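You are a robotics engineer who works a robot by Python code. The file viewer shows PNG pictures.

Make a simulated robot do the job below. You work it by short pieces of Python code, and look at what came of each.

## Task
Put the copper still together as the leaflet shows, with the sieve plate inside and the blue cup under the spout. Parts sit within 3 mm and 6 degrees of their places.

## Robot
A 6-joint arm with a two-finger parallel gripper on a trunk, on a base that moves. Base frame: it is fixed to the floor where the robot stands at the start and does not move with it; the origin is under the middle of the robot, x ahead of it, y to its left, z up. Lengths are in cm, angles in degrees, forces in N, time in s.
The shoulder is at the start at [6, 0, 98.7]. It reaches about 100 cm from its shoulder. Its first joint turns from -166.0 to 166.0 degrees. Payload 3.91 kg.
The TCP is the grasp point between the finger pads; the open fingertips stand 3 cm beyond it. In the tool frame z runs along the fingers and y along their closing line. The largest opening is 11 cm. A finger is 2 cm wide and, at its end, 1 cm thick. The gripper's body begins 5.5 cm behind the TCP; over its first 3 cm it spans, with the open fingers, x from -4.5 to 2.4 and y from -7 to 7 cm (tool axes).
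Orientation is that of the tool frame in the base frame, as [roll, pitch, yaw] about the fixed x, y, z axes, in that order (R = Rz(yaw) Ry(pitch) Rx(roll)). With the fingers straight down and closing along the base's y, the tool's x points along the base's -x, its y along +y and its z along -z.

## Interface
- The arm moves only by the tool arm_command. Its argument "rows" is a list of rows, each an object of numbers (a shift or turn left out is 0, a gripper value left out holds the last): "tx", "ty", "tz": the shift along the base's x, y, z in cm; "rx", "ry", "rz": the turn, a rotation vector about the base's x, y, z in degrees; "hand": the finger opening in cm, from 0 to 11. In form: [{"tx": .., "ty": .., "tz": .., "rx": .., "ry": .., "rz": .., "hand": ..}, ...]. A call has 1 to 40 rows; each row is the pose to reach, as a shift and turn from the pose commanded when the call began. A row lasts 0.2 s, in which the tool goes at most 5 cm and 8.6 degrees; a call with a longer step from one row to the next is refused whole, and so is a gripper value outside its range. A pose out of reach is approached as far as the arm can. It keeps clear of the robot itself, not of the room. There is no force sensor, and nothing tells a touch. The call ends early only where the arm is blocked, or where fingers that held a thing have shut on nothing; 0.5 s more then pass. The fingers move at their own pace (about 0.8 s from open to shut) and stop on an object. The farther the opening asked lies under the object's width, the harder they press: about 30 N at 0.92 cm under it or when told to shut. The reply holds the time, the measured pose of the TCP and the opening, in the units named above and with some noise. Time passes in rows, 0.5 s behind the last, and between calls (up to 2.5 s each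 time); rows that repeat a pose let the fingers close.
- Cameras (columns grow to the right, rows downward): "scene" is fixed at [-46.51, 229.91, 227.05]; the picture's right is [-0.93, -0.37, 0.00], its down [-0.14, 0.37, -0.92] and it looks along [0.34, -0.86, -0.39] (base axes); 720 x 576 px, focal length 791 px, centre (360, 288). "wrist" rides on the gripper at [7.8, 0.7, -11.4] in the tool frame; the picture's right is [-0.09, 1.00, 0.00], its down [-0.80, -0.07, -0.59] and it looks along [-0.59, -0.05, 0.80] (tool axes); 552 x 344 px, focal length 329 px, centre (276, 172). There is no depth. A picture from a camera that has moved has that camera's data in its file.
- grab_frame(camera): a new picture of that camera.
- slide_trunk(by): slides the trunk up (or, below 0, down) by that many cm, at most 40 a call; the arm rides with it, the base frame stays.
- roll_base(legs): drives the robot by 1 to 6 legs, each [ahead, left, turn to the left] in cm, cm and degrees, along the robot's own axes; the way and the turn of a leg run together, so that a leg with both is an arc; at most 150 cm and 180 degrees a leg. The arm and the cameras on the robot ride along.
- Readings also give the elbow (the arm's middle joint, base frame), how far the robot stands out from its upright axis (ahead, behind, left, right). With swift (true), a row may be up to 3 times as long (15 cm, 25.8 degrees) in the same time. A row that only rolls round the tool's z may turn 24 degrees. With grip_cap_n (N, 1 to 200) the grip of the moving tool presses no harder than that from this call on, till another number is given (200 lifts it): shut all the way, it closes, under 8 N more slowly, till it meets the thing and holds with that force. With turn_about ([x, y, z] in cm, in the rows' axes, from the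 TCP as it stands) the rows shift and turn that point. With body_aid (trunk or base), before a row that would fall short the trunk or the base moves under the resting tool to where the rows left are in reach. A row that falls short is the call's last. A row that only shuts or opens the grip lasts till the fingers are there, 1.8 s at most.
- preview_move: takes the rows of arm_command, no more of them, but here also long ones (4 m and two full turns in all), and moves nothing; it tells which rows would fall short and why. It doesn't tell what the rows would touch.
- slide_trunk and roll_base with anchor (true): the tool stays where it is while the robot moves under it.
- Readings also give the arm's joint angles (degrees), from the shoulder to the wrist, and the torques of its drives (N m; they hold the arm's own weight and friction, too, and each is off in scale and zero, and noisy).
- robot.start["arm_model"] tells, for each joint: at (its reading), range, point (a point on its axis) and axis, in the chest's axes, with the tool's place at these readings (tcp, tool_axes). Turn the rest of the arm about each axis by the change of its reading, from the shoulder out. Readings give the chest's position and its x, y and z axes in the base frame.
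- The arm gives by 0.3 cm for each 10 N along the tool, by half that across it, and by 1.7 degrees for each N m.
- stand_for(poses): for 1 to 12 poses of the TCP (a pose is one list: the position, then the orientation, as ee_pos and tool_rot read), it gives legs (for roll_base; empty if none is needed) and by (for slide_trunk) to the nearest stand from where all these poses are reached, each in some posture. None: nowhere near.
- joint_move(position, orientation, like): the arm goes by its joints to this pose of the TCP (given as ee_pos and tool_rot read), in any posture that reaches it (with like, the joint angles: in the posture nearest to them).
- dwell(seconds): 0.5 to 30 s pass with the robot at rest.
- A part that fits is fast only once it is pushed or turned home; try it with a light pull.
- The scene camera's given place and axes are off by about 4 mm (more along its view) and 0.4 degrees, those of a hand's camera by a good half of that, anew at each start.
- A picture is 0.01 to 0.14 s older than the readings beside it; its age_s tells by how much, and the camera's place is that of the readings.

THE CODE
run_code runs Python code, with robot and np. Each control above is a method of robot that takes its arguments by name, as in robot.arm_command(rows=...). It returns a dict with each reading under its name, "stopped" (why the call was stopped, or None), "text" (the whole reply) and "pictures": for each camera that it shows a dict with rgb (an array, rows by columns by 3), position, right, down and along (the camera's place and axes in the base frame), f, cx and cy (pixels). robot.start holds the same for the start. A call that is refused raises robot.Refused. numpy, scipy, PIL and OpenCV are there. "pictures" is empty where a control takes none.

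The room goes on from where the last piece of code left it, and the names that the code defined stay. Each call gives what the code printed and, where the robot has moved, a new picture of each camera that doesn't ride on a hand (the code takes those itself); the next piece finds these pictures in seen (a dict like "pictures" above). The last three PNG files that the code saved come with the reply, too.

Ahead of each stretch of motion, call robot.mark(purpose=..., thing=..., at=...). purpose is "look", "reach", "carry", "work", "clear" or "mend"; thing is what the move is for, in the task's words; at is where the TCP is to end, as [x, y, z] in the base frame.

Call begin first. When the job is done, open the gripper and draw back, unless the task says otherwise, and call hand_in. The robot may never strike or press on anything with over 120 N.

Request:
begin()

```text
The code runs in /workdir/runs/start0.
time_s: 0.0
ee_pos: [43.37, 5.97, 121.77]
tool_rot: [179.9, 0.0, 180.0]
grip_width: 11.01
joint angles: [-18.9, 7.9, 0.0, 73.7, 0.0, 98.4, 18.9]
joint torques: [-0.33, -11.03, 0.45, -9.61, -0.87, -0.13, 0.13]
elbow: [6.91, 0.46, 142.06]
trunk travel left (down, up): [-40.2, 13.8]
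robot x, y, heading: [-0.16, 0.04, -0.1]
stands out: [48.0, 28.0, 28.0, 28.0]
chest position: [0.07, 0.01, 98.76]
chest axes: [[1.0, 0.0, -0.0004], [0.0, 1.0, -0.0002], [0.0004, 0.0002, 1.0]]
at 0 s; pictures: scene
```

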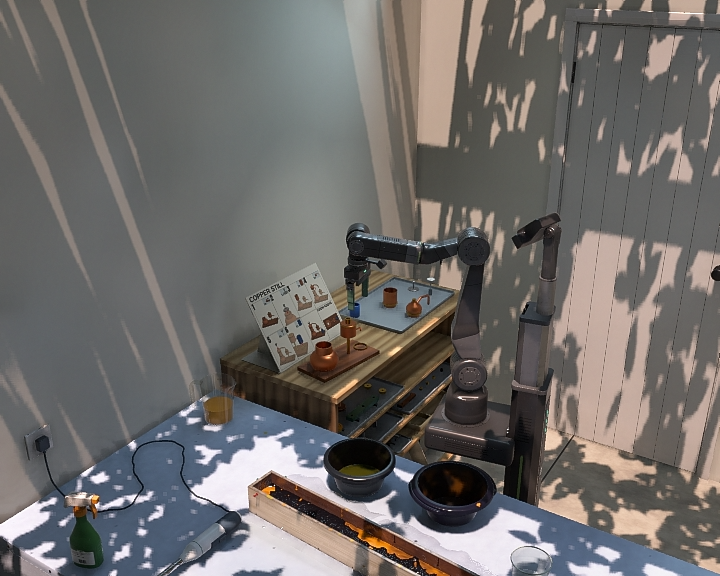

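```python
from PIL import Image
import cv2
print(robot.start.keys())
print(robot.start['arm_model'])
s=robot.grab_frame(camera='scene'); w=robot.grab_frame(camera='wrist')
print(s['text']); print(w['text'])
S=s['pictures']['scene']; W=w['pictures']['wrist']
for P in (S,W): print({k:v for k,v in P.items() if k!='rgb'})
Image.fromarray(S['rgb']).crop((220,230,480,420)).resize((1300,950),Image.LANCZOS).save('s.png')
Image.fromarray(W['rgb']).resize((1104,688),Image.LANCZOS).save('w.png')
```

```text
dict_keys(['stopped', 'text', 'time_s', 'ee_pos', 'tool_rot', 'grip_width', 'joint angles', 'joint torques', 'elbow', 'trunk travel left (down, up)', 'robot x, y, heading', 'stands out', 'chest position', 'chest axes', 'pictures', 'arm_model'])
{'at': [-18.86, 7.89, 0.0, 73.73, 0.0, 98.38, 18.85], 'range': [[-164.0, 164.0], [-84.0, 118.0], [0.0, 0.0], [2.0, 152.0], [-164.0, 164.0], [-115.0, 115.0], [-172.0, 172.0]], 'point': [[5.97, -0.02, -17.99], [5.97, -0.02, 0.01], [7.64, 0.55, 12.79], [6.85, 0.28, 43.29], [18.32, 4.2, 40.03], [43.35, 5.87, 43.61], [43.35, 5.87, 36.61]], 'axis': [[0.0004, 0.0002, -1.0], [-0.3233, 0.9463, 0.0001], [0.0, 0.0, 0.0], [-0.3233, 0.9463, 0.0001], [0.9361, 0.3198, 0.1462], [-0.3233, 0.9463, 0.0], [0.0004, 0.0002, -1.0]], 'slides': [False, False, False, False, False, False, False], 'tcp': [43.35, 5.87, 23.11], 'tool_axes': [[-1.0, -0.0002, -0.0004], [-0.0002, 1.0, 0.0002], [0.0004, 0.0002, -1.0]]}
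taken
taken
{'position': array([-46.51, 229.91, 227.05]), 'right': array([-0.9308, -0.3655,  0.    ]), 'down': array([-0.1438,  0.3661, -0.9194]), 'along': array([ 0.336 , -0.8558, -0.3933]), 'f': 791.3, 'cx': 360.0, 'cy': 288.0, 'age_s': 0.05}
{'position': array([ 35.66,   6.57, 133.2 ]), 'right': array([ 0.0875,  0.9961, -0.001 ]), 'down': array([ 0.802 , -0.0699,  0.5933]), 'along': array([ 0.5909, -0.0527, -0.8051]), 'f': 328.8, 'cx': 276.0, 'cy': 172.0, 'age_s': 0.024}
at 0 s; pictures: s.png, w.png
```

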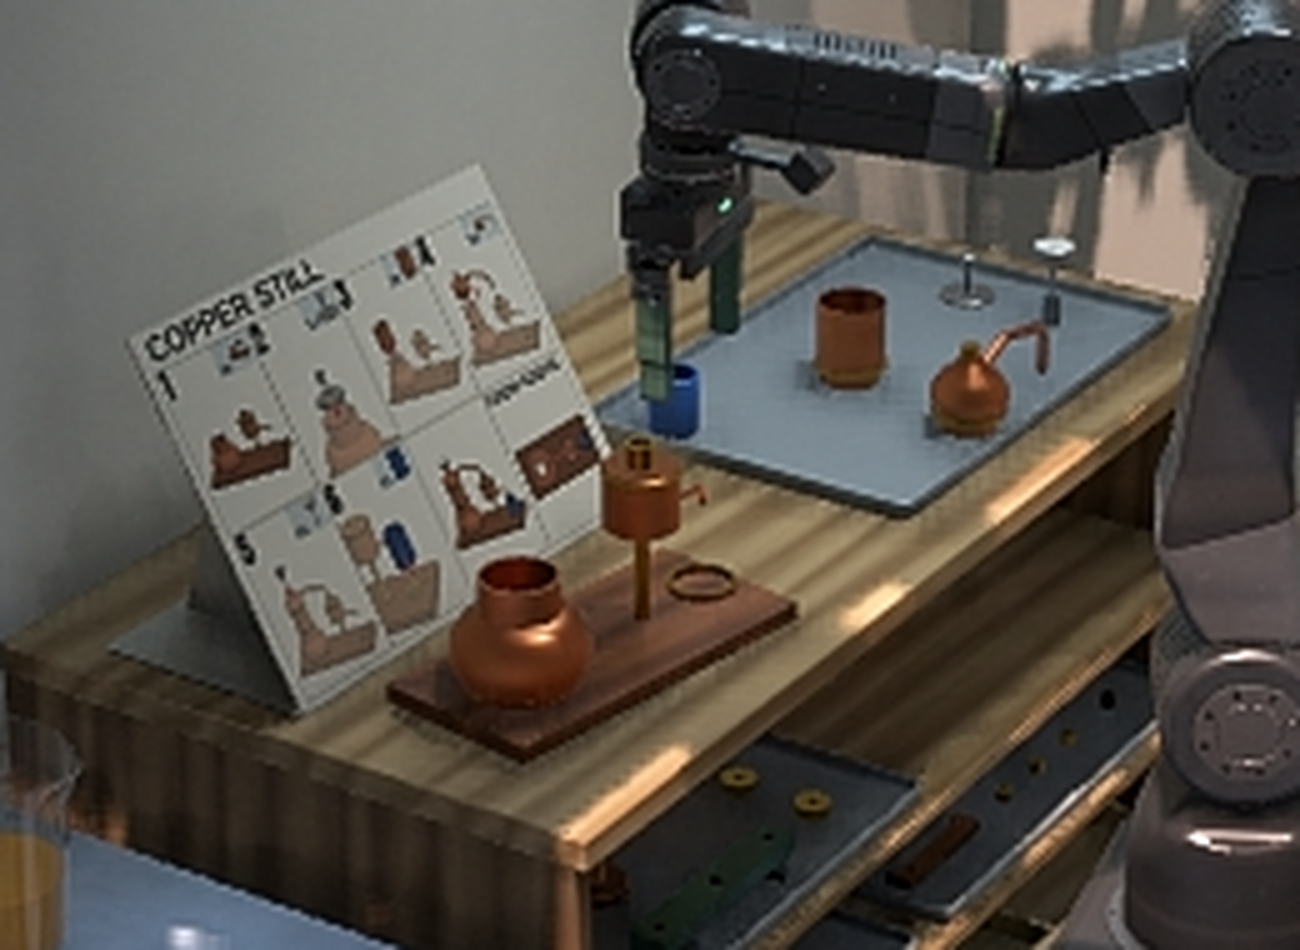

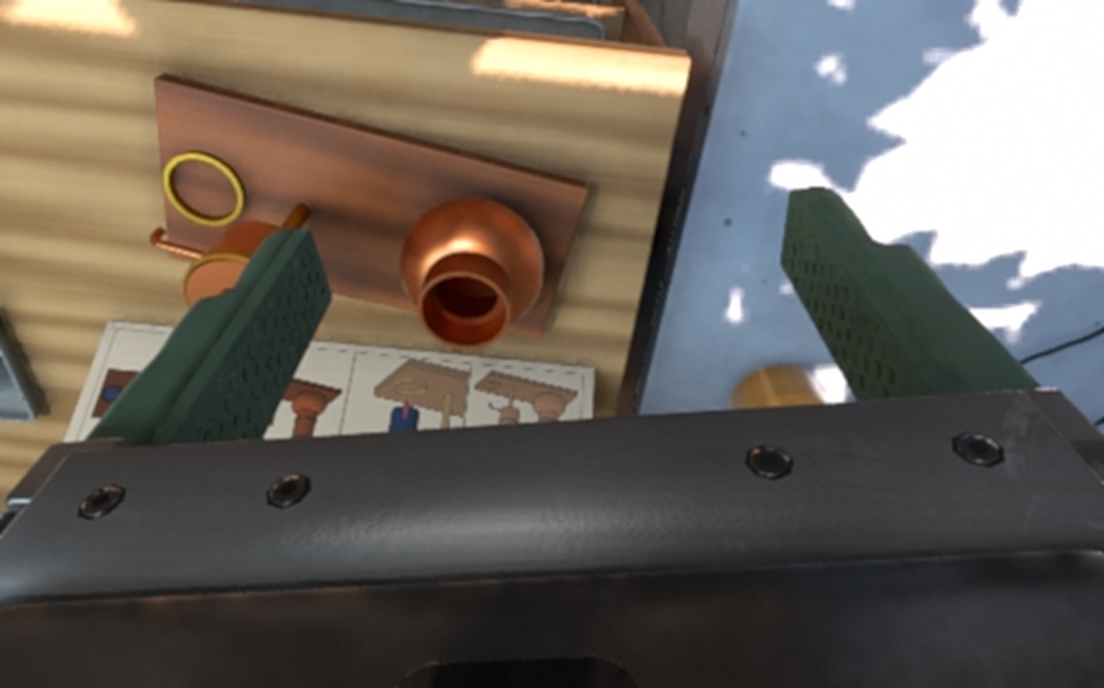

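```python
from scipy.spatial.transform import Rotation as Rot
np.set_printoptions(precision=2,suppress=True)
def grab(cam,n=6):
    ims=[];Ps=[];rs=[]
    for i in range(n):
        r=robot.grab_frame(camera=cam);P=r['pictures'][cam];ims.append(P['rgb'].astype(float));Ps.append(P)
    P=dict(P);P['rgb']=np.mean(ims,0)
    for k in ('position','right','down','along'): P[k]=np.mean([np.array(p[k]) for p in Ps],0)
    return P
def ray(P,u,v):
    d=P['along']+P['right']*(u-P['cx'])/P['f']+P['down']*(v-P['cy'])/P['f'];return np.array(P['position']),d/np.linalg.norm(d)
def proj(P,X):
    d=np.asarray(X,float)-P['position'];z=d@P['along']
    return np.stack([P['cx']+P['f']*(d@P['right'])/z,P['cy']+P['f']*(d@P['down'])/z],-1)
def onz(P,u,v,z):
    o,d=ray(P,u,v);return o+d*(z-o[2])/d[2]
def tri(*obs):
    A=np.zeros((3,3));b=np.zeros(3)
    for P,u,v in obs:
        o,d=ray(P,u,v);M=np.eye(3)-np.outer(d,d);A+=M;b+=M@o
    X=np.linalg.solve(A,b);return X,[proj(P,X)-[u,v] for P,u,v in obs]
def show(P,name,box=None,k=2,rot=False,gamma=1,grid=0,pts=None):
    a=np.clip(255*(P['rgb']/255.)**gamma,0,255).astype(np.uint8);im=Image.fromarray(a)
    if box is None: box=(0,0,im.width,im.height)
    im=im.crop(box);im=im.resize((im.width*k,im.height*k),Image.BICUBIC)
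    a=np.array(im)
    if grid:
        for u in range((box[0]//grid+1)*grid,box[2],grid):
            x=int((u-box[0])*k);cv2.line(a,(x,0),(x,8),(0,255,0),1);cv2.putText(a,str(u),(x-12,20),0,0.4,(0,255,0),1)
            for v in range((box[1]//grid+1)*grid,box[3],grid): cv2.circle(a,(x,int((v-box[1])*k)),1,(0,255,0),-1)
        for v in range((box[1]//grid+1)*grid,box[3],grid):
            y=int((v-box[1])*k);cv2.line(a,(0,y),(8,y),(0,255,0),1);cv2.putText(a,str(v),(10,y+4),0,0.4,(0,255,0),1)
    if pts is not None:
        for p in pts: cv2.circle(a,(int(round((p[0]-box[0])*k)),int(round((p[1]-box[1])*k))),1,(0,255,255),-1)
    im=Image.fromarray(a)
    if rot: im=im.rotate(180)
    im.save(name)
S0=grab('scene',16);W0=grab('wrist',8)
r=robot.grab_frame(camera='wrist');print({k:v for k,v in r.items() if k!='pictures'})
show(S0,'s.png',(240,255,390,390),8,grid=10);show(S0,'s2.png',(335,260,465,345),10,grid=10);show(W0,'w.png',(0,0,360,230),4,grid=20)
```

```text
{'stopped': None, 'text': 'taken', 'taken': ''}
at 0 s; pictures: s.png, s2.png, w.png
```

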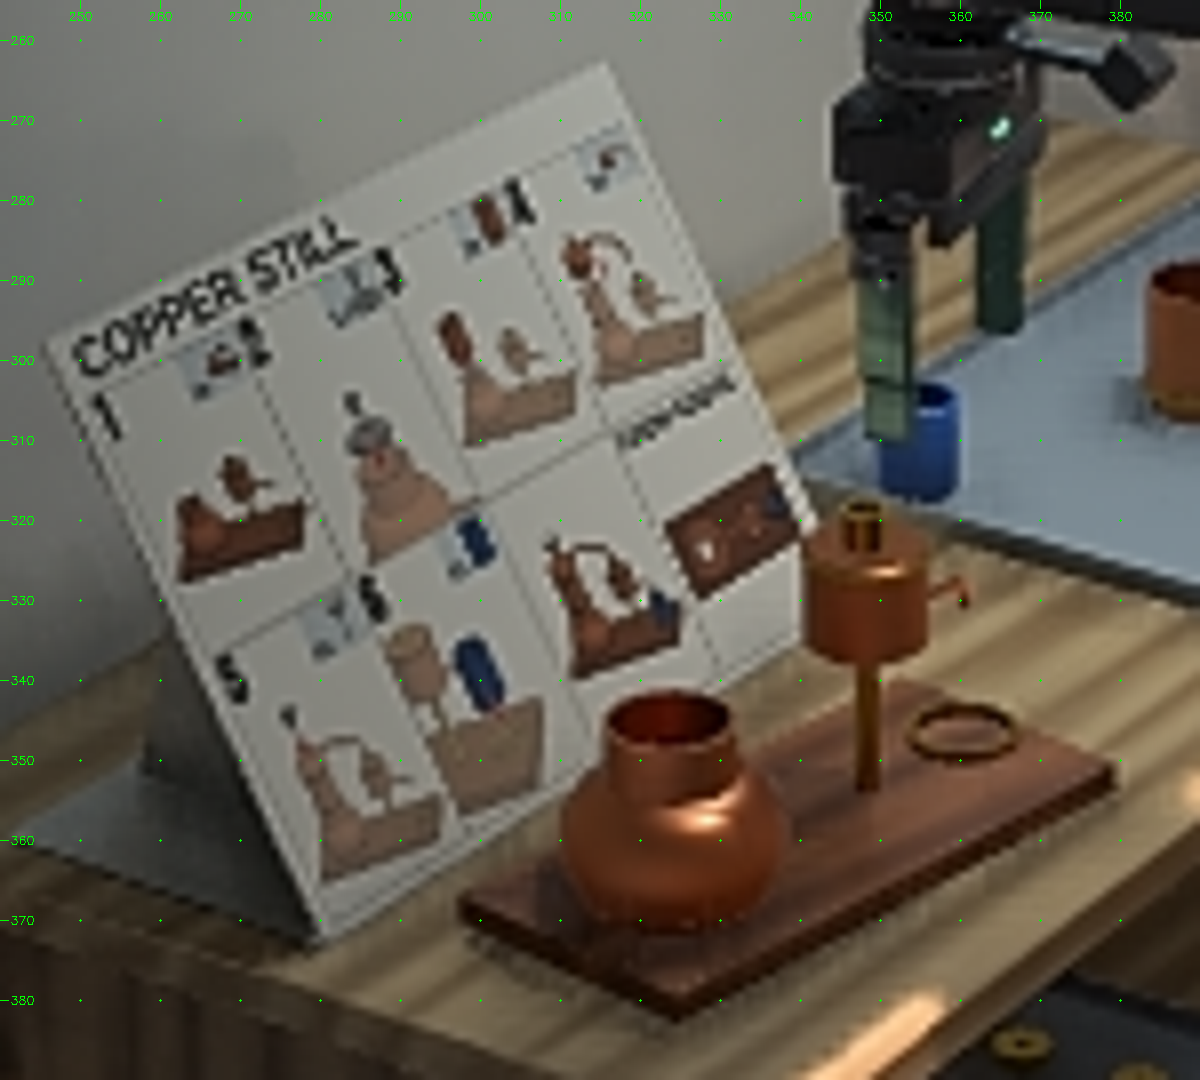

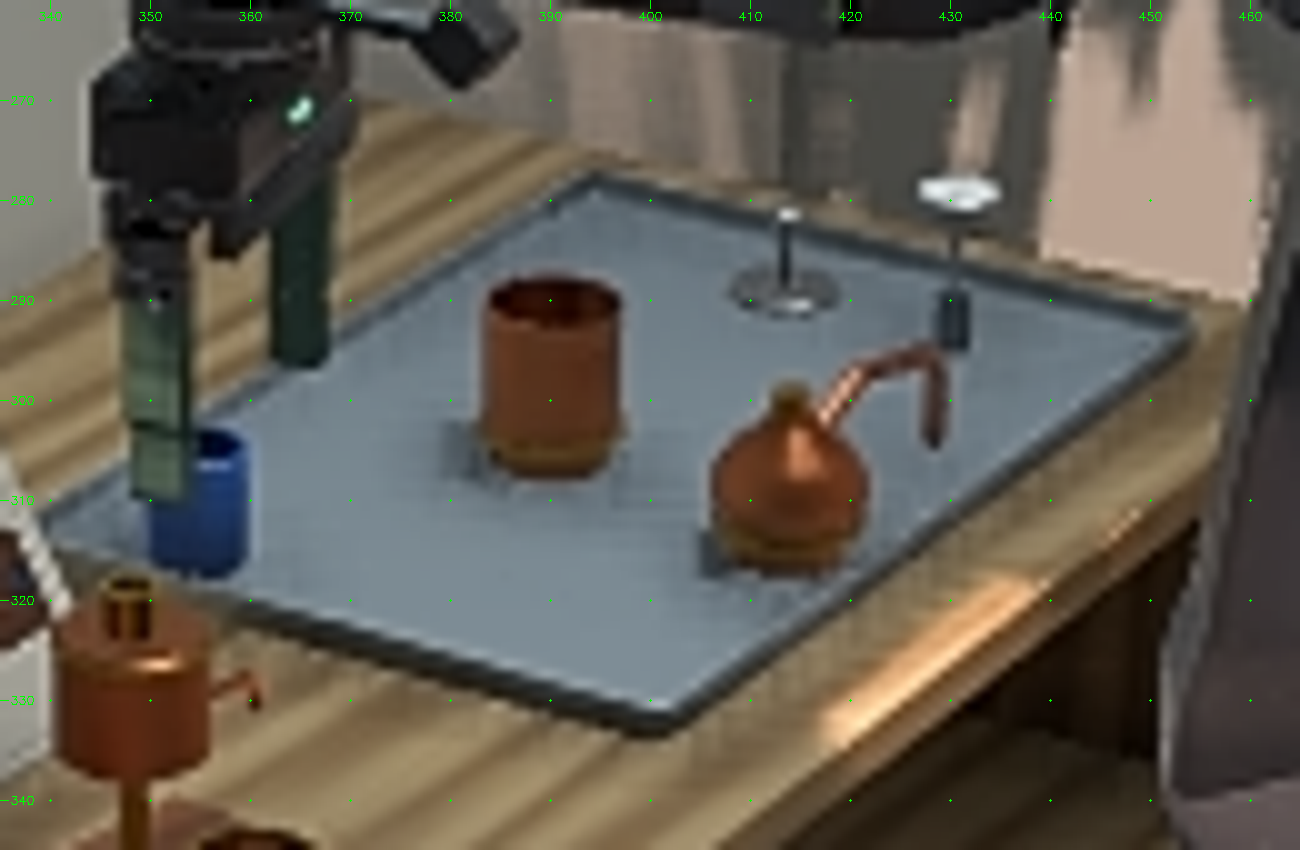

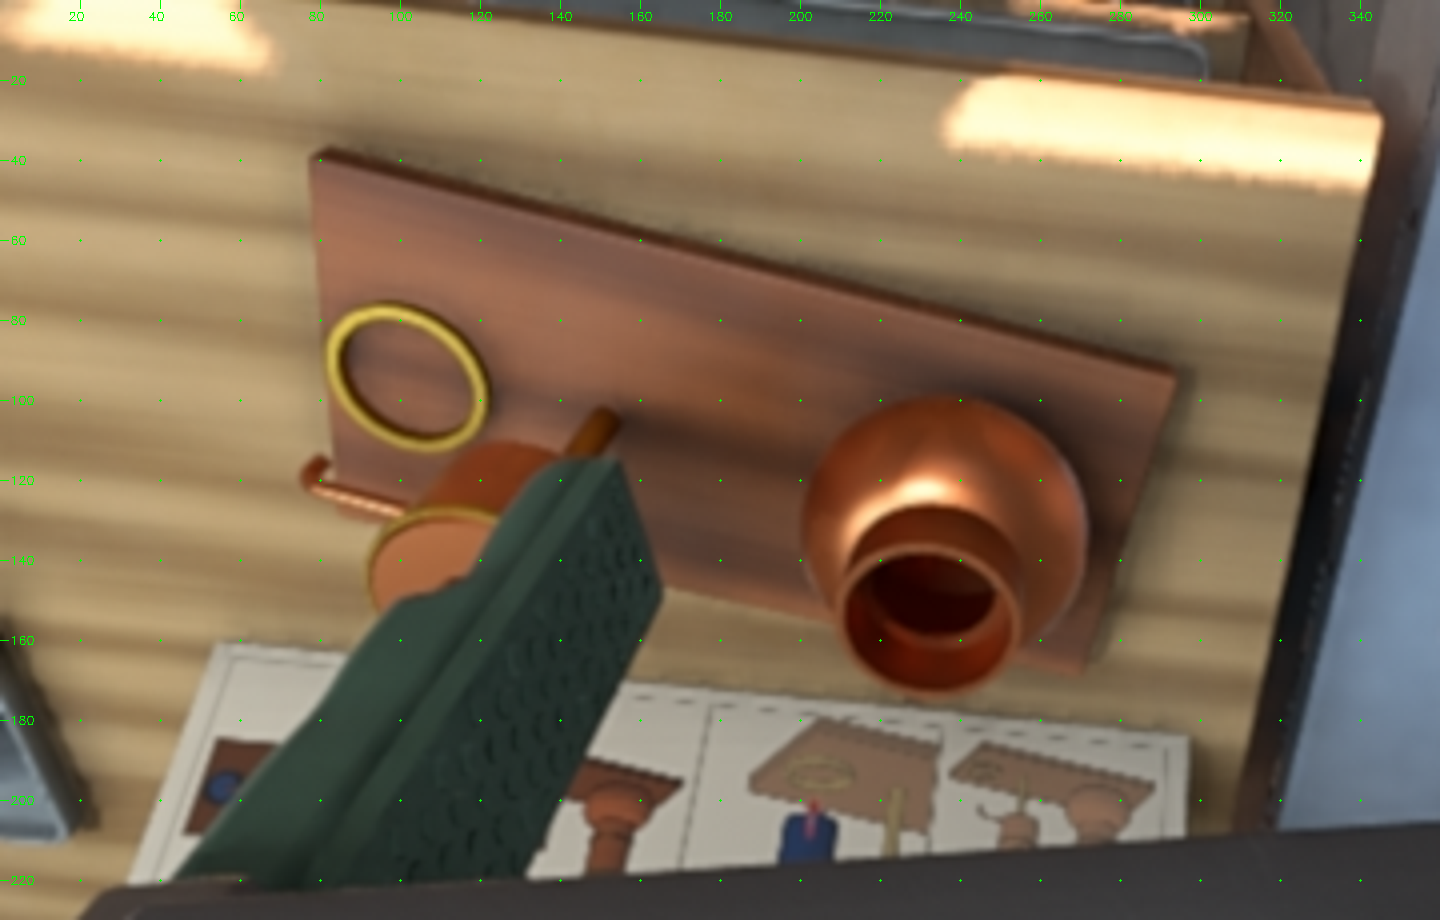

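```python
def s1(x,y): return (S0,240+x/8,255+y/8)
def s2(x,y): return (S0,335+x/10,260+y/10)
def w1(x,y): return (W0,x/4,y/4)
for n,a,b in [('ring',s1(962,731),w1(408,376)),('rim',s1(669,717),w1(929,619)),('c1',s1(1115,768),w1(310,157)),('c2',s1(678,1001),w1(1177,374)),('c3',s1(459,902),w1(1084,675)),('leafL',s1(318,941),w1(1190,737)),('post',s1(868,788),w1(604,420))]:
    print(n,*tri(a,b))
print(tri((S0,220+561/5,230+830/5),w1(1383,115)))
for n,a in [('cup',s2(200,560)),('col',s2(552,458)),('head',s2(790,552)),('sieve',s2(787,295)),('thermo',s2(953,346)),('t1',s2(660,735)),('t2',s2(1190,335)),('t3',s2(600,190))]:
    print(n,[onz(*a,z) for z in (84,85,86,87)])
```

```text
ring [ 52.23 -20.6   87.72] [array([-1.16, -0.3 ]), array([-1.7 , -3.08])]
rim [58.7  -1.37 96.61] [array([-0.87, -0.66]), array([-0.5 , -3.01])]
c1 [ 44.8  -21.55  86.57] [array([-1.19, -0.01]), array([-2.55, -3.25])]
c2 [54.67  7.42 87.49] [array([-1.17, -0.6 ]), array([-0.75, -3.26])]
c3 [67.59  2.8  87.66] [array([-1.22, -1.05]), array([-0.42, -3.48])]
leafL [72.36  7.14 86.78] [array([-0.67, -0.67]), array([-0.18, -1.95])]
post [ 54.5  -14.06  87.53] [array([-1.4 , -0.53]), array([-1.52, -3.76])]
(array([47.58, 15.02, 86.41]), [array([1.39, 0.4 ]), array([0.88, 3.69])])
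cup [array([ 66.63, -52.45,  84.  ]), array([ 65.84, -50.48,  85.  ]), array([ 65.05, -48.5 ,  86.  ]), array([ 64.26, -46.53,  87.  ])]
col [array([ 56.2 , -67.78,  84.  ]), array([ 55.48, -65.7 ,  85.  ]), array([ 54.76, -63.62,  86.  ]), array([ 54.05, -61.54,  87.  ])]
head [array([ 43.56, -62.37,  84.  ]), array([ 42.93, -60.33,  85.  ]), array([ 42.3 , -58.28,  86.  ]), array([ 41.67, -56.24,  87.  ])]
sieve [array([ 52.19, -88.72,  84.  ]), array([ 51.5 , -86.49,  85.  ]), array([ 50.81, -84.26,  86.  ]), array([ 50.12, -82.03,  87.  ])]
thermo [array([ 43.43, -85.9 ,  84.  ]), array([ 42.8 , -83.69,  85.  ]), array([ 42.17, -81.49,  86.  ]), array([ 41.55, -79.28,  87.  ])]
t1 [array([ 43.1, -43.8,  84. ]), array([ 42.48, -41.89,  85.  ]), array([ 41.85, -39.97,  86.  ]), array([ 41.23, -38.06,  87.  ])]
t2 [array([ 33.81, -91.01,  84.  ]), array([ 33.25, -88.77,  85.  ]), array([ 32.69, -86.52,  86.  ]), array([ 32.13, -84.28,  87.  ])]
t3 [array([ 64.26, -97.46,  84.  ]), array([ 63.49, -95.17,  85.  ]), array([ 62.72, -92.88,  86.  ]), array([ 61.94, -90.59,  87.  ])]
at 0 s; pictures: none, as the robot has not moved
```

```python
from scipy.optimize import least_squares
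BL=onz(*w1(1190,737),86.5);BR=onz(*w1(217,643),86.5);print(BL,BR,np.linalg.norm(BL-BR))
ex=(BR-BL)/np.linalg.norm(BR-BL);nb=np.array([-ex[1],ex[0],0])
off=proj(S0,BL)-np.array(s1(318,941)[1:])
def f(p):
    up=nb*p[0]+np.array([0,0,p[1]])
    return np.r_[proj(S0,BL+up)-off-s1(42,343)[1:],proj(S0,BR+up)-off-s1(606,62)[1:]]
o=least_squares(f,[10,20]);print(o.x,o.fun,nb);up=nb*o.x[0]+np.array([0,0,o.x[1]]);TL=BL+up;TR=BR+up;print(TL,TR)
print([robot.grab_frame(camera='wrist')['pictures']['wrist']['position'] for i in range(4)])
print('front edge',onz(S0,220+561/5,230+830/5,86),onz(S0,220+1180/5,230+360/5,86))
CP=np.array([7.8,0.7,-11.4])
R0=Rot.from_euler('xyz',robot.start['tool_rot'],degrees=True).as_matrix()
CR=R0.T@np.stack([W0['right'],W0['down'],W0['along']],1);print(CR.round(4), R0.T@(W0['position']-robot.start['ee_pos']))
def camat(p,R):
    C=R@CR;return dict(position=np.array(p)+R@CP,right=C[:,0],down=C[:,1],along=C[:,2],f=328.8,cx=276.,cy=172.)
RD=np.diag([-1.,1,-1])
def ori(yaw=0,pitch=0): # pitch>0: fingers swing forward
    return Rot.from_euler('z',yaw,degrees=True).as_matrix()@Rot.from_euler('y',-pitch,degrees=True).as_matrix()@RD
for p,y,pi in [([52,-8,117],-5,25),([54,-8,117],-5,28),([54,-8,118],-5,25),([55,-8,117],-5,25)]:
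    C=camat(p,ori(y,pi));print(p,proj(C,[BL,BR,TL,TR]).round(0).tolist())
```

```text
[73.02  7.16 86.5 ] [ 64.22 -34.32  86.5 ] 42.39815278344856
[14.46 25.88] [-0.05  0.37  0.03 -0.41] [ 0.98 -0.21  0.  ]
[ 87.16   4.16 112.38] [ 78.37 -37.32 112.38]
[array([ 35.66,   6.57, 133.2 ]), array([ 35.66,   6.57, 133.2 ]), array([ 35.66,   6.57, 133.2 ]), array([ 35.66,   6.57, 133.2 ])]
front edge [48.4  14.31 86.  ] [ 29.44 -77.86  86.  ]
[[-0.09 -0.8  -0.59]
 [ 1.   -0.07 -0.05]
 [ 0.   -0.59  0.81]] [  7.71   0.62 -11.43]
[52, -8, 117] [[404.0, 32.0], [83.0, 28.0], [405.0, 250.0], [87.0, 257.0]]
[54, -8, 117] [[408.0, 4.0], [65.0, -1.0], [406.0, 233.0], [77.0, 242.0]]
[54, -8, 118] [[405.0, 14.0], [74.0, 9.0], [406.0, 238.0], [78.0, 245.0]]
[55, -8, 117] [[408.0, 13.0], [66.0, 7.0], [410.0, 243.0], [70.0, 251.0]]
at 0 s; pictures: none, as the robot has not moved
```

```python
BM=(BL+BR)/2;u9=up*0.9
for p,y,pi in [([56,5,116],0,28),([56,5,115],-4,30),([57,5,114],-4,33),([56,6,115],-4,33),([56,6,116],-4,31)]:
    for d in ([0,0,0],[-3,-32,0]):
        C=camat(np.array(p)+d,ori(y,pi));print(p,proj(C,[BL,BM,BR,BL+u9,BM+u9,BR+u9]).round(0).tolist())
def pose(p,R): return list(map(float,p))+list(map(float,Rot.from_matrix(R).as_euler('xyz',degrees=True)))
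print(robot.stand_for(poses=[pose([51,-84,92],ori(-12)),pose([51,-84,112],ori(-12)),pose([58.7,-1.4,128],ori(-12)),pose([58.7,-1.4,100],ori(-12)),pose([42,-58,90],ori(-130))])['text'])
```

```text
[56, 5, 116] [[295.0, 16.0], [119.0, 1.0], [-85.0, -17.0], [288.0, 223.0], [118.0, 223.0], [-77.0, 223.0]]
[56, 5, 116] [[541.0, 12.0], [387.0, -3.0], [209.0, -20.0], [526.0, 215.0], [377.0, 215.0], [205.0, 214.0]]
[56, 5, 115] [[304.0, 9.0], [127.0, 5.0], [-66.0, 0.0], [304.0, 222.0], [137.0, 226.0], [-43.0, 230.0]]
[56, 5, 115] [[572.0, -11.0], [401.0, -16.0], [215.0, -22.0], [556.0, 208.0], [394.0, 212.0], [220.0, 215.0]]
[57, 5, 114] [[304.0, -8.0], [115.0, -12.0], [-92.0, -16.0], [303.0, 215.0], [132.0, 220.0], [-53.0, 226.0]]
[57, 5, 114] [[588.0, -30.0], [407.0, -35.0], [208.0, -41.0], [560.0, 201.0], [396.0, 205.0], [217.0, 211.0]]
[56, 6, 115] [[295.0, -5.0], [113.0, -9.0], [-86.0, -14.0], [295.0, 210.0], [130.0, 215.0], [-49.0, 220.0]]
[56, 6, 115] [[569.0, -27.0], [394.0, -32.0], [203.0, -37.0], [544.0, 196.0], [385.0, 200.0], [212.0, 205.0]]
[56, 6, 116] [[295.0, -1.0], [118.0, -5.0], [-74.0, -10.0], [295.0, 211.0], [131.0, 215.0], [-47.0, 219.0]]
[56, 6, 116] [[562.0, -21.0], [391.0, -27.0], [205.0, -32.0], [543.0, 197.0], [384.0, 200.0], [212.0, 204.0]]
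legs: [[7.5, -37.5, 0.0]]
by: 10.0
at 0 s; pictures: scene
```

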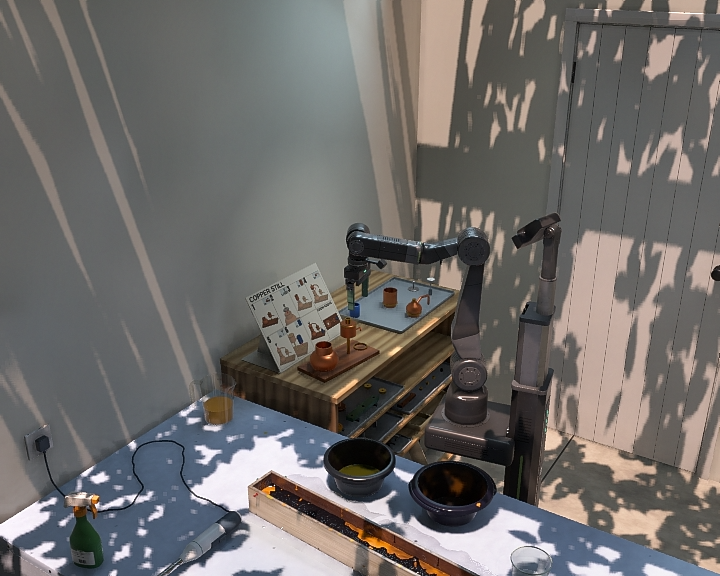

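```python
class St: pass
st=St();st.p=np.array(robot.start['ee_pos'],float);st.R=RD.copy();st.h=11.;st.last=robot.start
LOG=[]
def Rm(r): return Rot.from_euler('xyz',r['tool_rot'],degrees=True).as_matrix()
def rep(r):
    st.last=r;e=Rot.from_matrix(Rm(r)@st.R.T).as_rotvec(degrees=True)
    LOG.append((st.p.copy(),st.R.copy(),{k:v for k,v in r.items() if k!='pictures'}))
    print('t',r['time_s'],'pos',r['ee_pos'],'dp',np.array(r['ee_pos'])-st.p,'dr',e,'grip',r['grip_width'],'stop',r['stopped'],'\n   q',r['joint angles'],'tau',r['joint torques'])
def plan(way,v=4.0,w=7.0,blend=3.0,acc=1.5):
    # way: list of (p,R,hand); a smooth path through them, corners rounded over about `blend` cm
    ps=[st.p];Rs=[st.R];hs=[st.h]
    for p,R,h in way:
        ps.append(np.array(p,float));Rs.append(Rs[-1] if R is None else R);hs.append(hs[-1] if h is None else h)
    Q=np.array([np.r_[p-st.p,Rot.from_matrix(R@st.R.T).as_rotvec(degrees=True),h] for p,R,h in zip(ps,Rs,hs)])
    def seg(Q): d=np.diff(Q,axis=0);return np.maximum(np.maximum(np.linalg.norm(d[:,:3],axis=1),np.linalg.norm(d[:,3:6],axis=1)*v/w),1e-6)
    L=seg(Q);D=[Q[0]]
    for i in range(1,len(Q)-1):
        a=Q[i]+(Q[i-1]-Q[i])*min(blend/L[i-1],.5);b=Q[i]+(Q[i+1]-Q[i])*min(blend/L[i],.5)
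        for t in np.linspace(0,1,12): D.append((1-t)**2*a+2*t*(1-t)*Q[i]+t*t*b)
    D.append(Q[-1]);D=np.array(D);s=np.r_[0,np.cumsum(seg(D))];T=s[-1]
    for n in range(1,200):
        k=np.arange(n);sp=np.minimum(v,np.minimum((k+.7)*acc,(n-k-.3)*acc))
        if sp.sum()>=T: break
    ss=np.cumsum(sp)*T/sp.sum()
    rows=[dict(zip(('tx','ty','tz','rx','ry','rz','hand'),[float(np.interp(x,s,D[:,j])) for j in range(7)])) for x in ss]
    if all(h is None for _,_,h in way):
        for r in rows: r.pop('hand')
    else:
        for r in rows: r['hand']=min(11.,max(0.,r['hand']))
    return rows,ps[-1],Rs[-1],hs[-1]
def go(way,**k):
    rows,p,R,h=plan(way,**k);assert len(rows)<=40,len(rows)
    r=robot.arm_command(rows=rows);st.p,st.R,st.h=p,R,h;rep(r)
    if r['stopped']: print(r['text'])
    return r
def pre(way,**k):
    rows=plan(way,**k)[0];print(len(rows),robot.preview_move(rows=rows)['text'])
def grip(h,cap=None):
    r=robot.arm_command(rows=[{'hand':h}],**({'grip_cap_n':cap} if cap else {}));st.h=h;rep(r);return r
def sync(r): st.p=np.array(r['ee_pos'],float);st.R=Rm(r);rep(r);print(r['robot x, y, heading'],r['chest position'])
V={}
def look(name,n=8):
    P=grab('wrist',n);P['cp']=st.p.copy();P['cR']=st.R.copy();P['mp']=np.array(st.last['ee_pos']);P['mR']=Rm(st.last);V[name]=P;return P
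look('w0')
robot.mark(purpose='look',thing='leaflet',at=[55,-3,116])
r=go([([55,-3,116],ori(-5,30),None)]);print(r['text'])
P=look('l1');show(P,'w.png',(0,0,552,240),3,rot=True);show(P,'w2.png',(170,0,390,220),5,rot=True)
```

```text
t 1.9 pos [55.04, -3.04, 116.01] dp [ 0.04 -0.04  0.01] dr [0.2  0.28 0.3 ] grip 11.01 stop None 
   q [-6.1, 10.7, 0.0, 85.4, -6.4, 54.7, 13.2] tau [-0.8, -13.33, 0.75, -8.97, -1.06, -0.77, 0.19]
time_s: 1.9
ee_pos: [55.04, -3.04, 116.01]
tool_rot: [179.8, 29.7, 175.2]
grip_width: 11.01
joint angles: [-6.1, 10.7, 0.0, 85.4, -6.4, 54.7, 13.2]
joint torques: [-0.8, -13.33, 0.75, -8.97, -1.06, -0.77, 0.19]
elbow: [8.94, 0.14, 141.85]
joints allow a turn about the tool's z of: [150.0, -180.0]
trunk travel left (down, up): [-40.2, 13.8]
robot x, y, heading: [-0.16, 0.04, -0.1]
stands out: [57.9, 28.0, 28.0, 28.0]
chest position: [0.09, -0.01, 98.76]
chest axes: [[1.0, 0.0, -0.0005], [0.0, 1.0, 0.0], [0.0005, 0.0, 1.0]]
at 2 s; pictures: scene, w.png, w2.png
```

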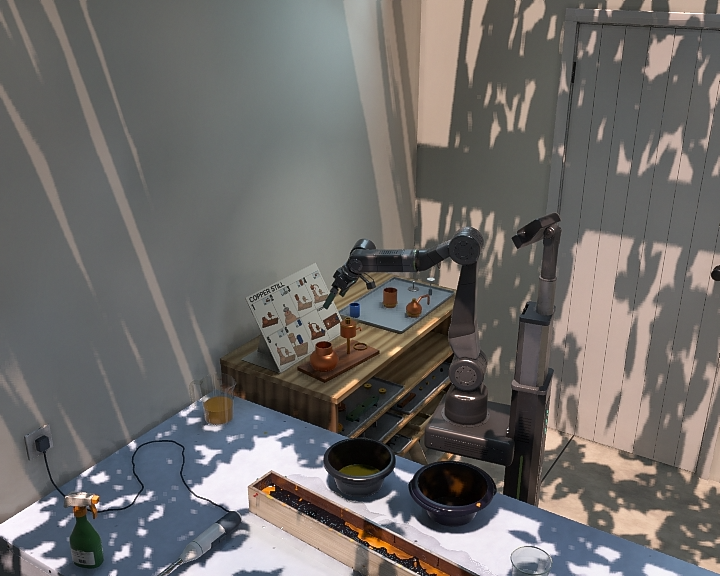

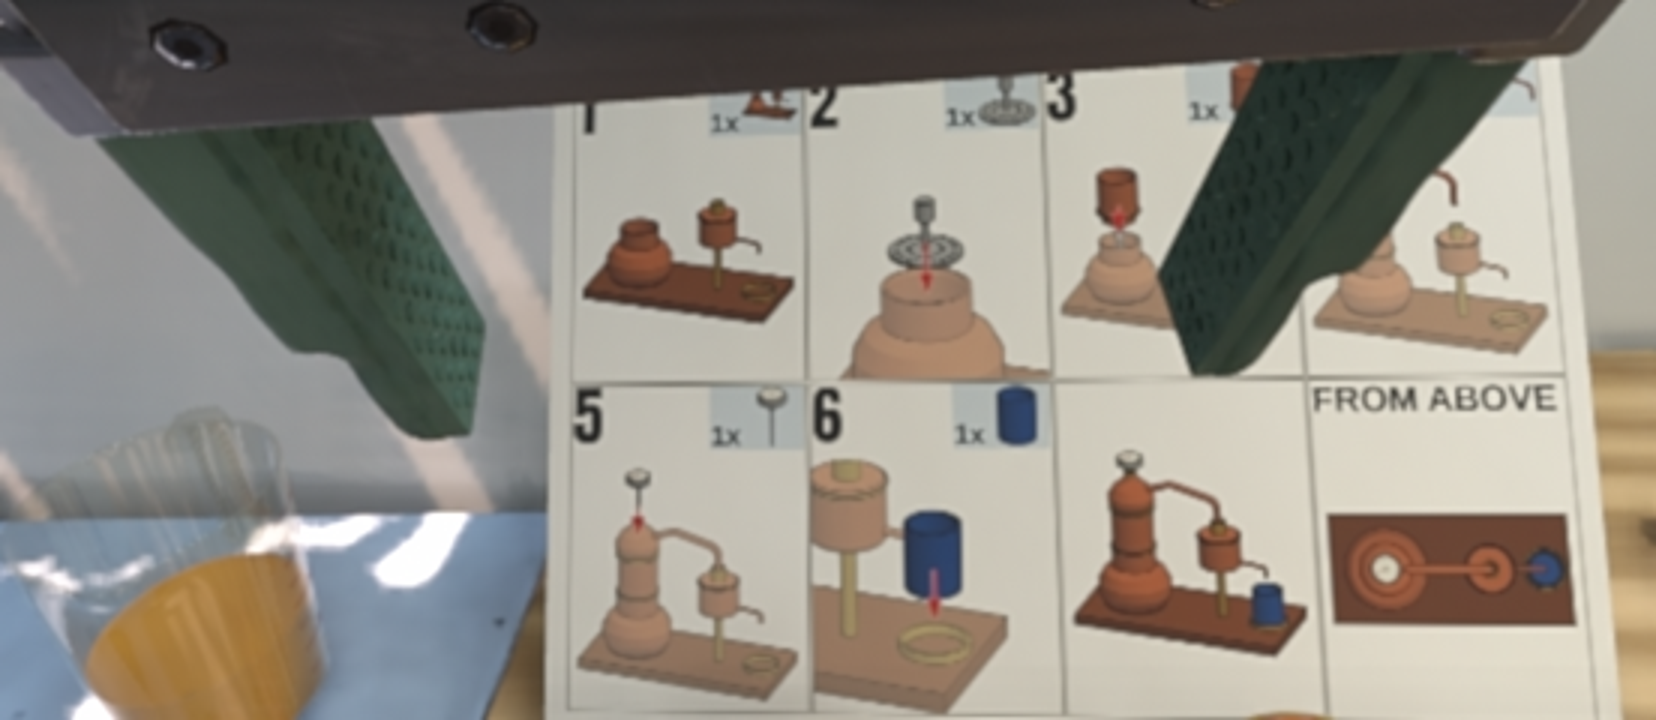

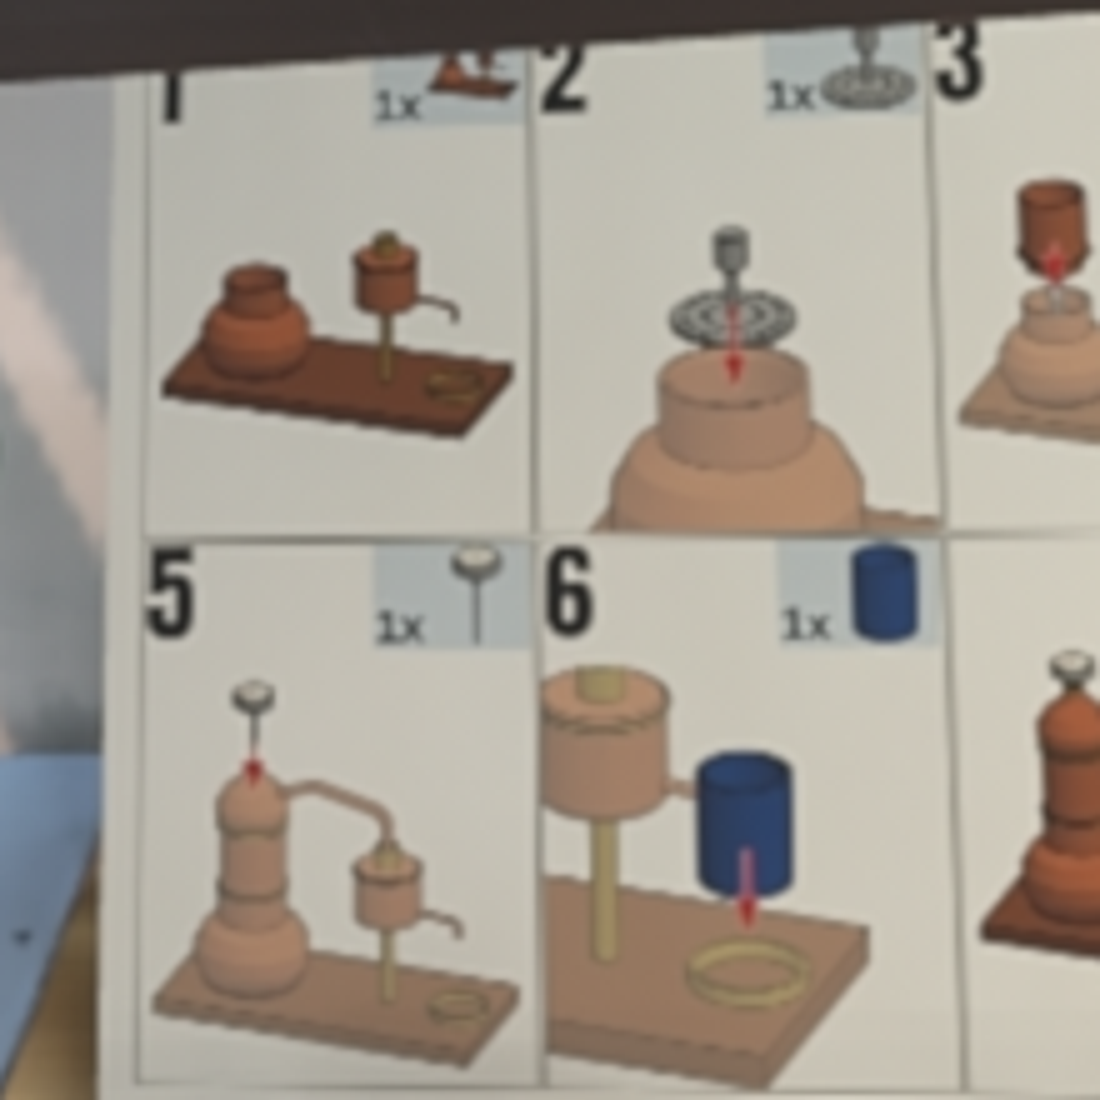

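```python
S1=grab('scene',16)
robot.mark(purpose='reach',thing='sieve plate',at=[53,-40,126])
r=robot.roll_base(legs=[[-2,-37,0]]);sync(r)
look('l2')
r=robot.slide_trunk(by=10);sync(r);print(r['text'])
P=look('l3');show(P,'w.png',(0,0,552,240),3,grid=20);show(V['l2'],'w2.png',(0,0,552,240),3,grid=20)
```

```text
t 4.4 pos [53.28, -40.12, 115.93] dp [0. 0. 0.] dr [0. 0. 0.] grip 11.01 stop None 
   q [-6.2, 10.7, 0.0, 85.5, -6.4, 54.7, 13.3] tau [0.25, -12.59, 0.61, -9.45, -1.07, -0.69, 0.13]
[-1.32, -37.16, 0.3] [-1.76, -37.39, 98.72]
t 6.2 pos [53.4, -40.08, 125.77] dp [0. 0. 0.] dr [0. 0. 0.] grip 11.01 stop None 
   q [-6.1, 10.8, 0.0, 85.5, -6.5, 54.5, 13.3] tau [-0.16, -13.12, 0.72, -9.8, -0.95, -0.51, 0.12]
[-1.32, -37.17, 0.3] [-1.76, -37.3, 108.64]
time_s: 6.2
ee_pos: [53.4, -40.08, 125.77]
tool_rot: [179.9, 29.6, 175.5]
grip_width: 11.01
joint angles: [-6.1, 10.8, 0.0, 85.5, -6.5, 54.5, 13.3]
joint torques: [-0.16, -13.12, 0.72, -9.8, -0.95, -0.51, 0.12]
elbow: [7.16, -37.07, 151.85]
trunk travel left (down, up): [-50.2, 3.8]
robot x, y, heading: [-1.32, -37.17, 0.3]
stands out: [58.0, 28.0, 28.0, 28.0]
chest position: [-1.76, -37.3, 108.64]
chest axes: [[1.0, 0.0078, -0.0005], [-0.0078, 1.0, 0.0], [0.0005, 0.0, 1.0]]
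at 6 s; pictures: scene, w.png, w2.png
```

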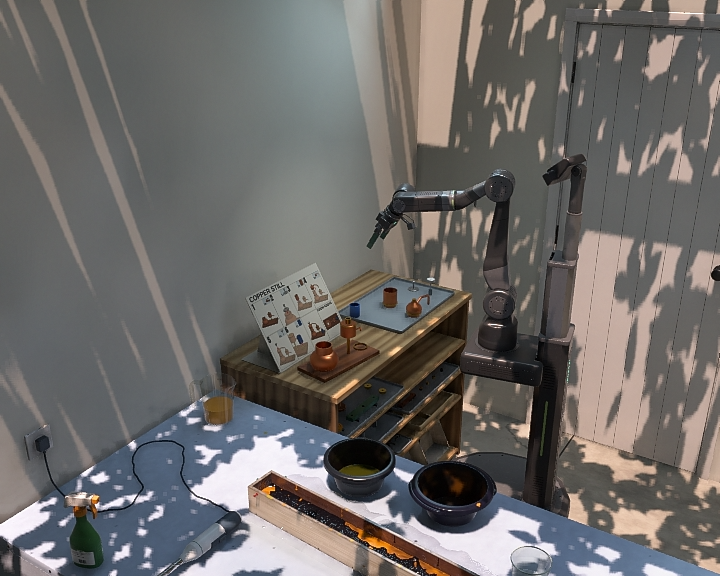

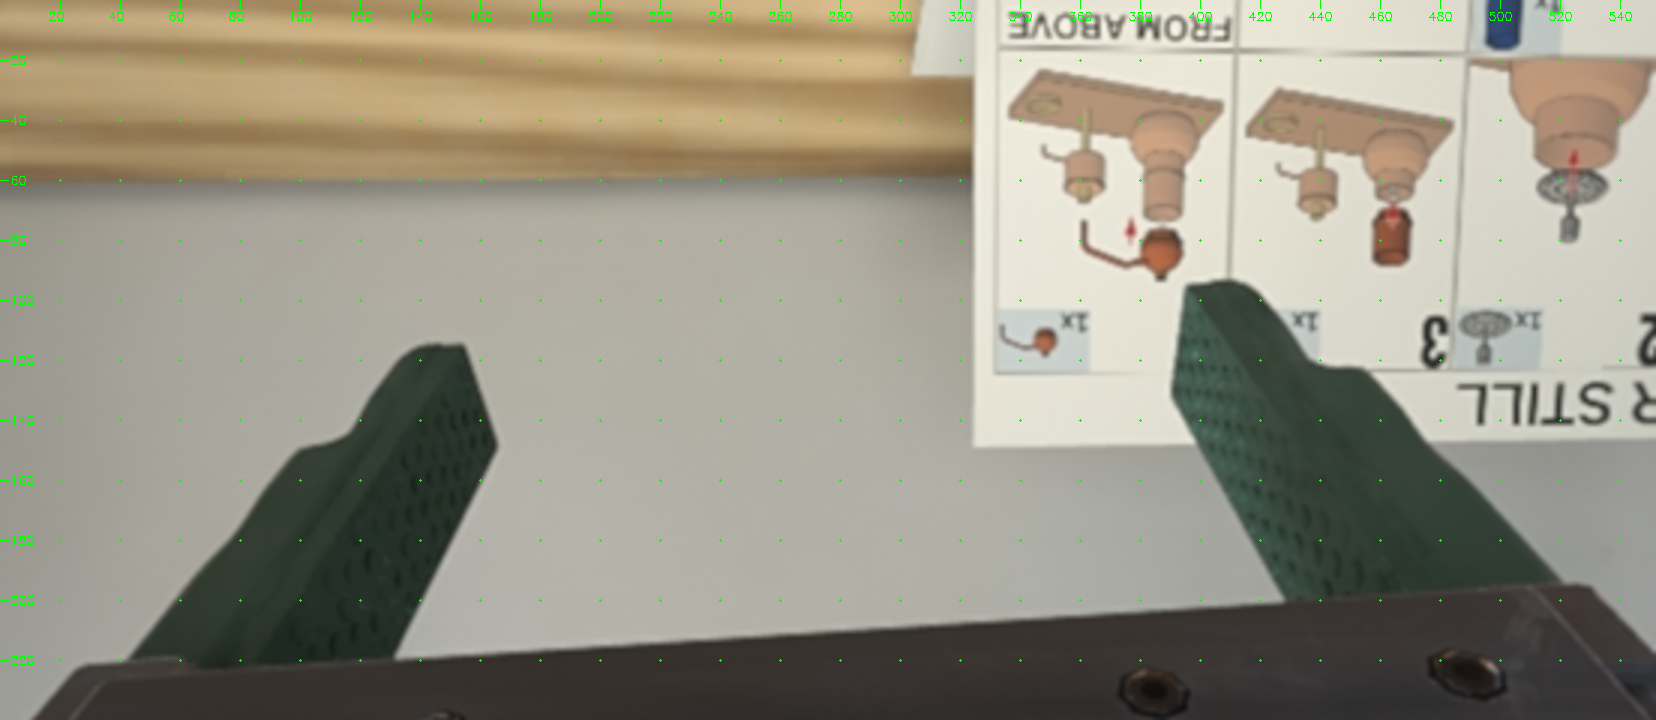

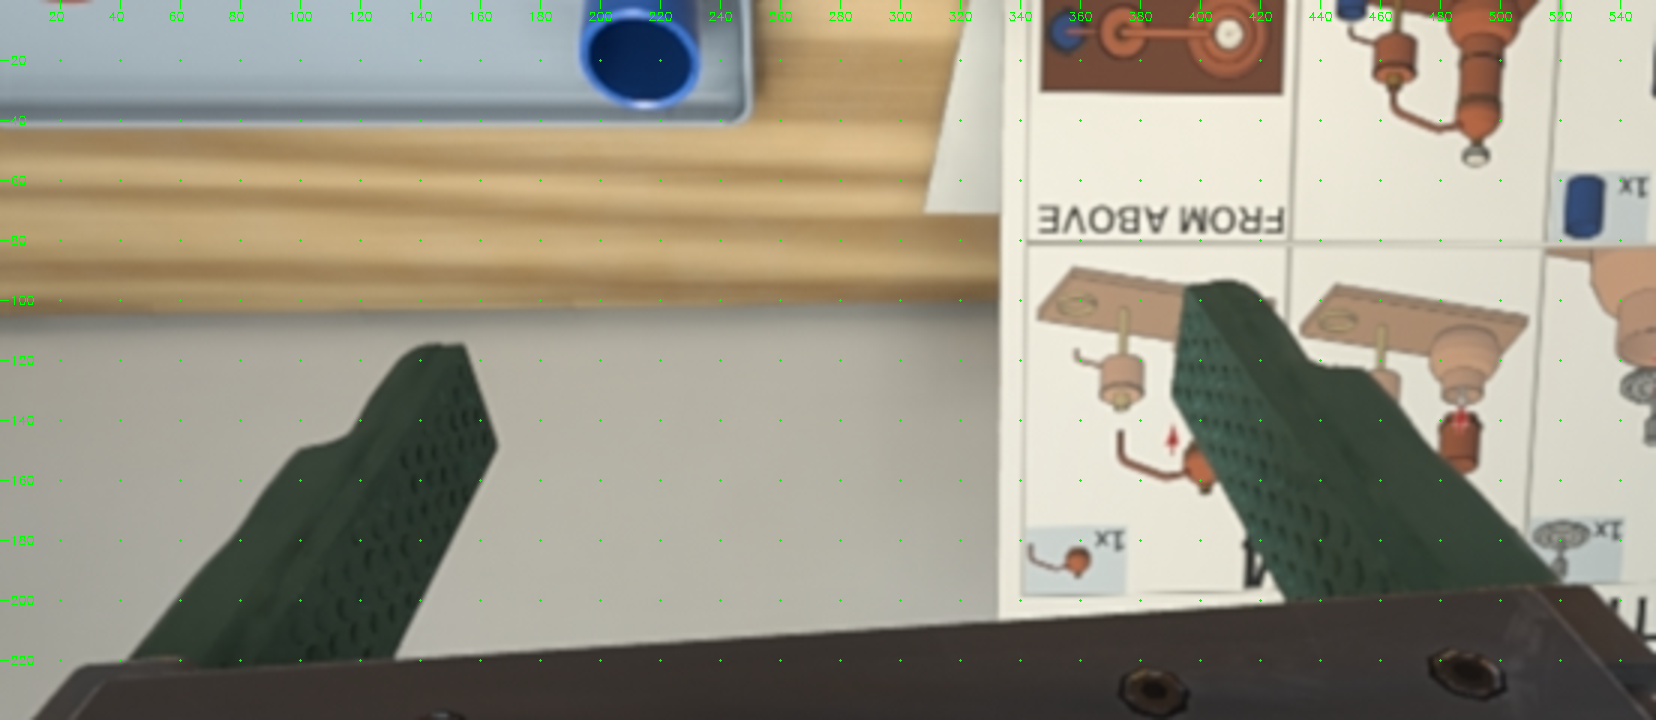

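```python
S2=grab('scene',16)
pts=[[42,-58,90],[35,-68,92],[54.8,-63.6,93],[51,-84,87],[42,-81.5,92],[65,-48.5,90]]
for p,y,pi in [([45,-60,116],-45,-10),([43,-60,115],-35,-12),([42,-60,115],-35,-5),([41,-59,115],-35,0)]:
    C=camat(p,ori(y,pi));print(p,proj(C,pts).round(0).tolist())
```

```text
[45, -60, 116] [[271.0, 32.0], [161.0, 65.0], [324.0, 150.0], [208.0, 215.0], [153.0, 186.0], [474.0, 102.0]]
[43, -60, 115] [[289.0, 55.0], [174.0, 67.0], [321.0, 179.0], [190.0, 222.0], [141.0, 186.0], [468.0, 156.0]]
[42, -60, 115] [[293.0, 33.0], [174.0, 47.0], [324.0, 159.0], [194.0, 198.0], [145.0, 166.0], [471.0, 134.0]]
[41, -59, 115] [[290.0, 25.0], [170.0, 41.0], [321.0, 150.0], [194.0, 185.0], [145.0, 157.0], [466.0, 124.0]]
at 6 s; pictures: none, as the robot has not moved
```

```python
robot.mark(purpose='reach',thing='sieve plate',at=[43,-61,115])
r=go([([43,-61,115],ori(-48,0),None)])
P=look('t1');show(P,'w.png',(0,0,552,240),3,grid=20)
```

```text
t 9.1 pos [42.73, -60.91, 115.21] dp [-0.27  0.09  0.21] dr [ 0.07 -0.07  0.3 ] grip 11.01 stop None 
   q [23.6, 21.9, 0.0, 83.9, 0.0, 74.0, 24.5] tau [-0.93, -16.71, 0.42, -8.1, -0.84, -0.24, 0.21]
at 9 s; pictures: scene, w.png
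```

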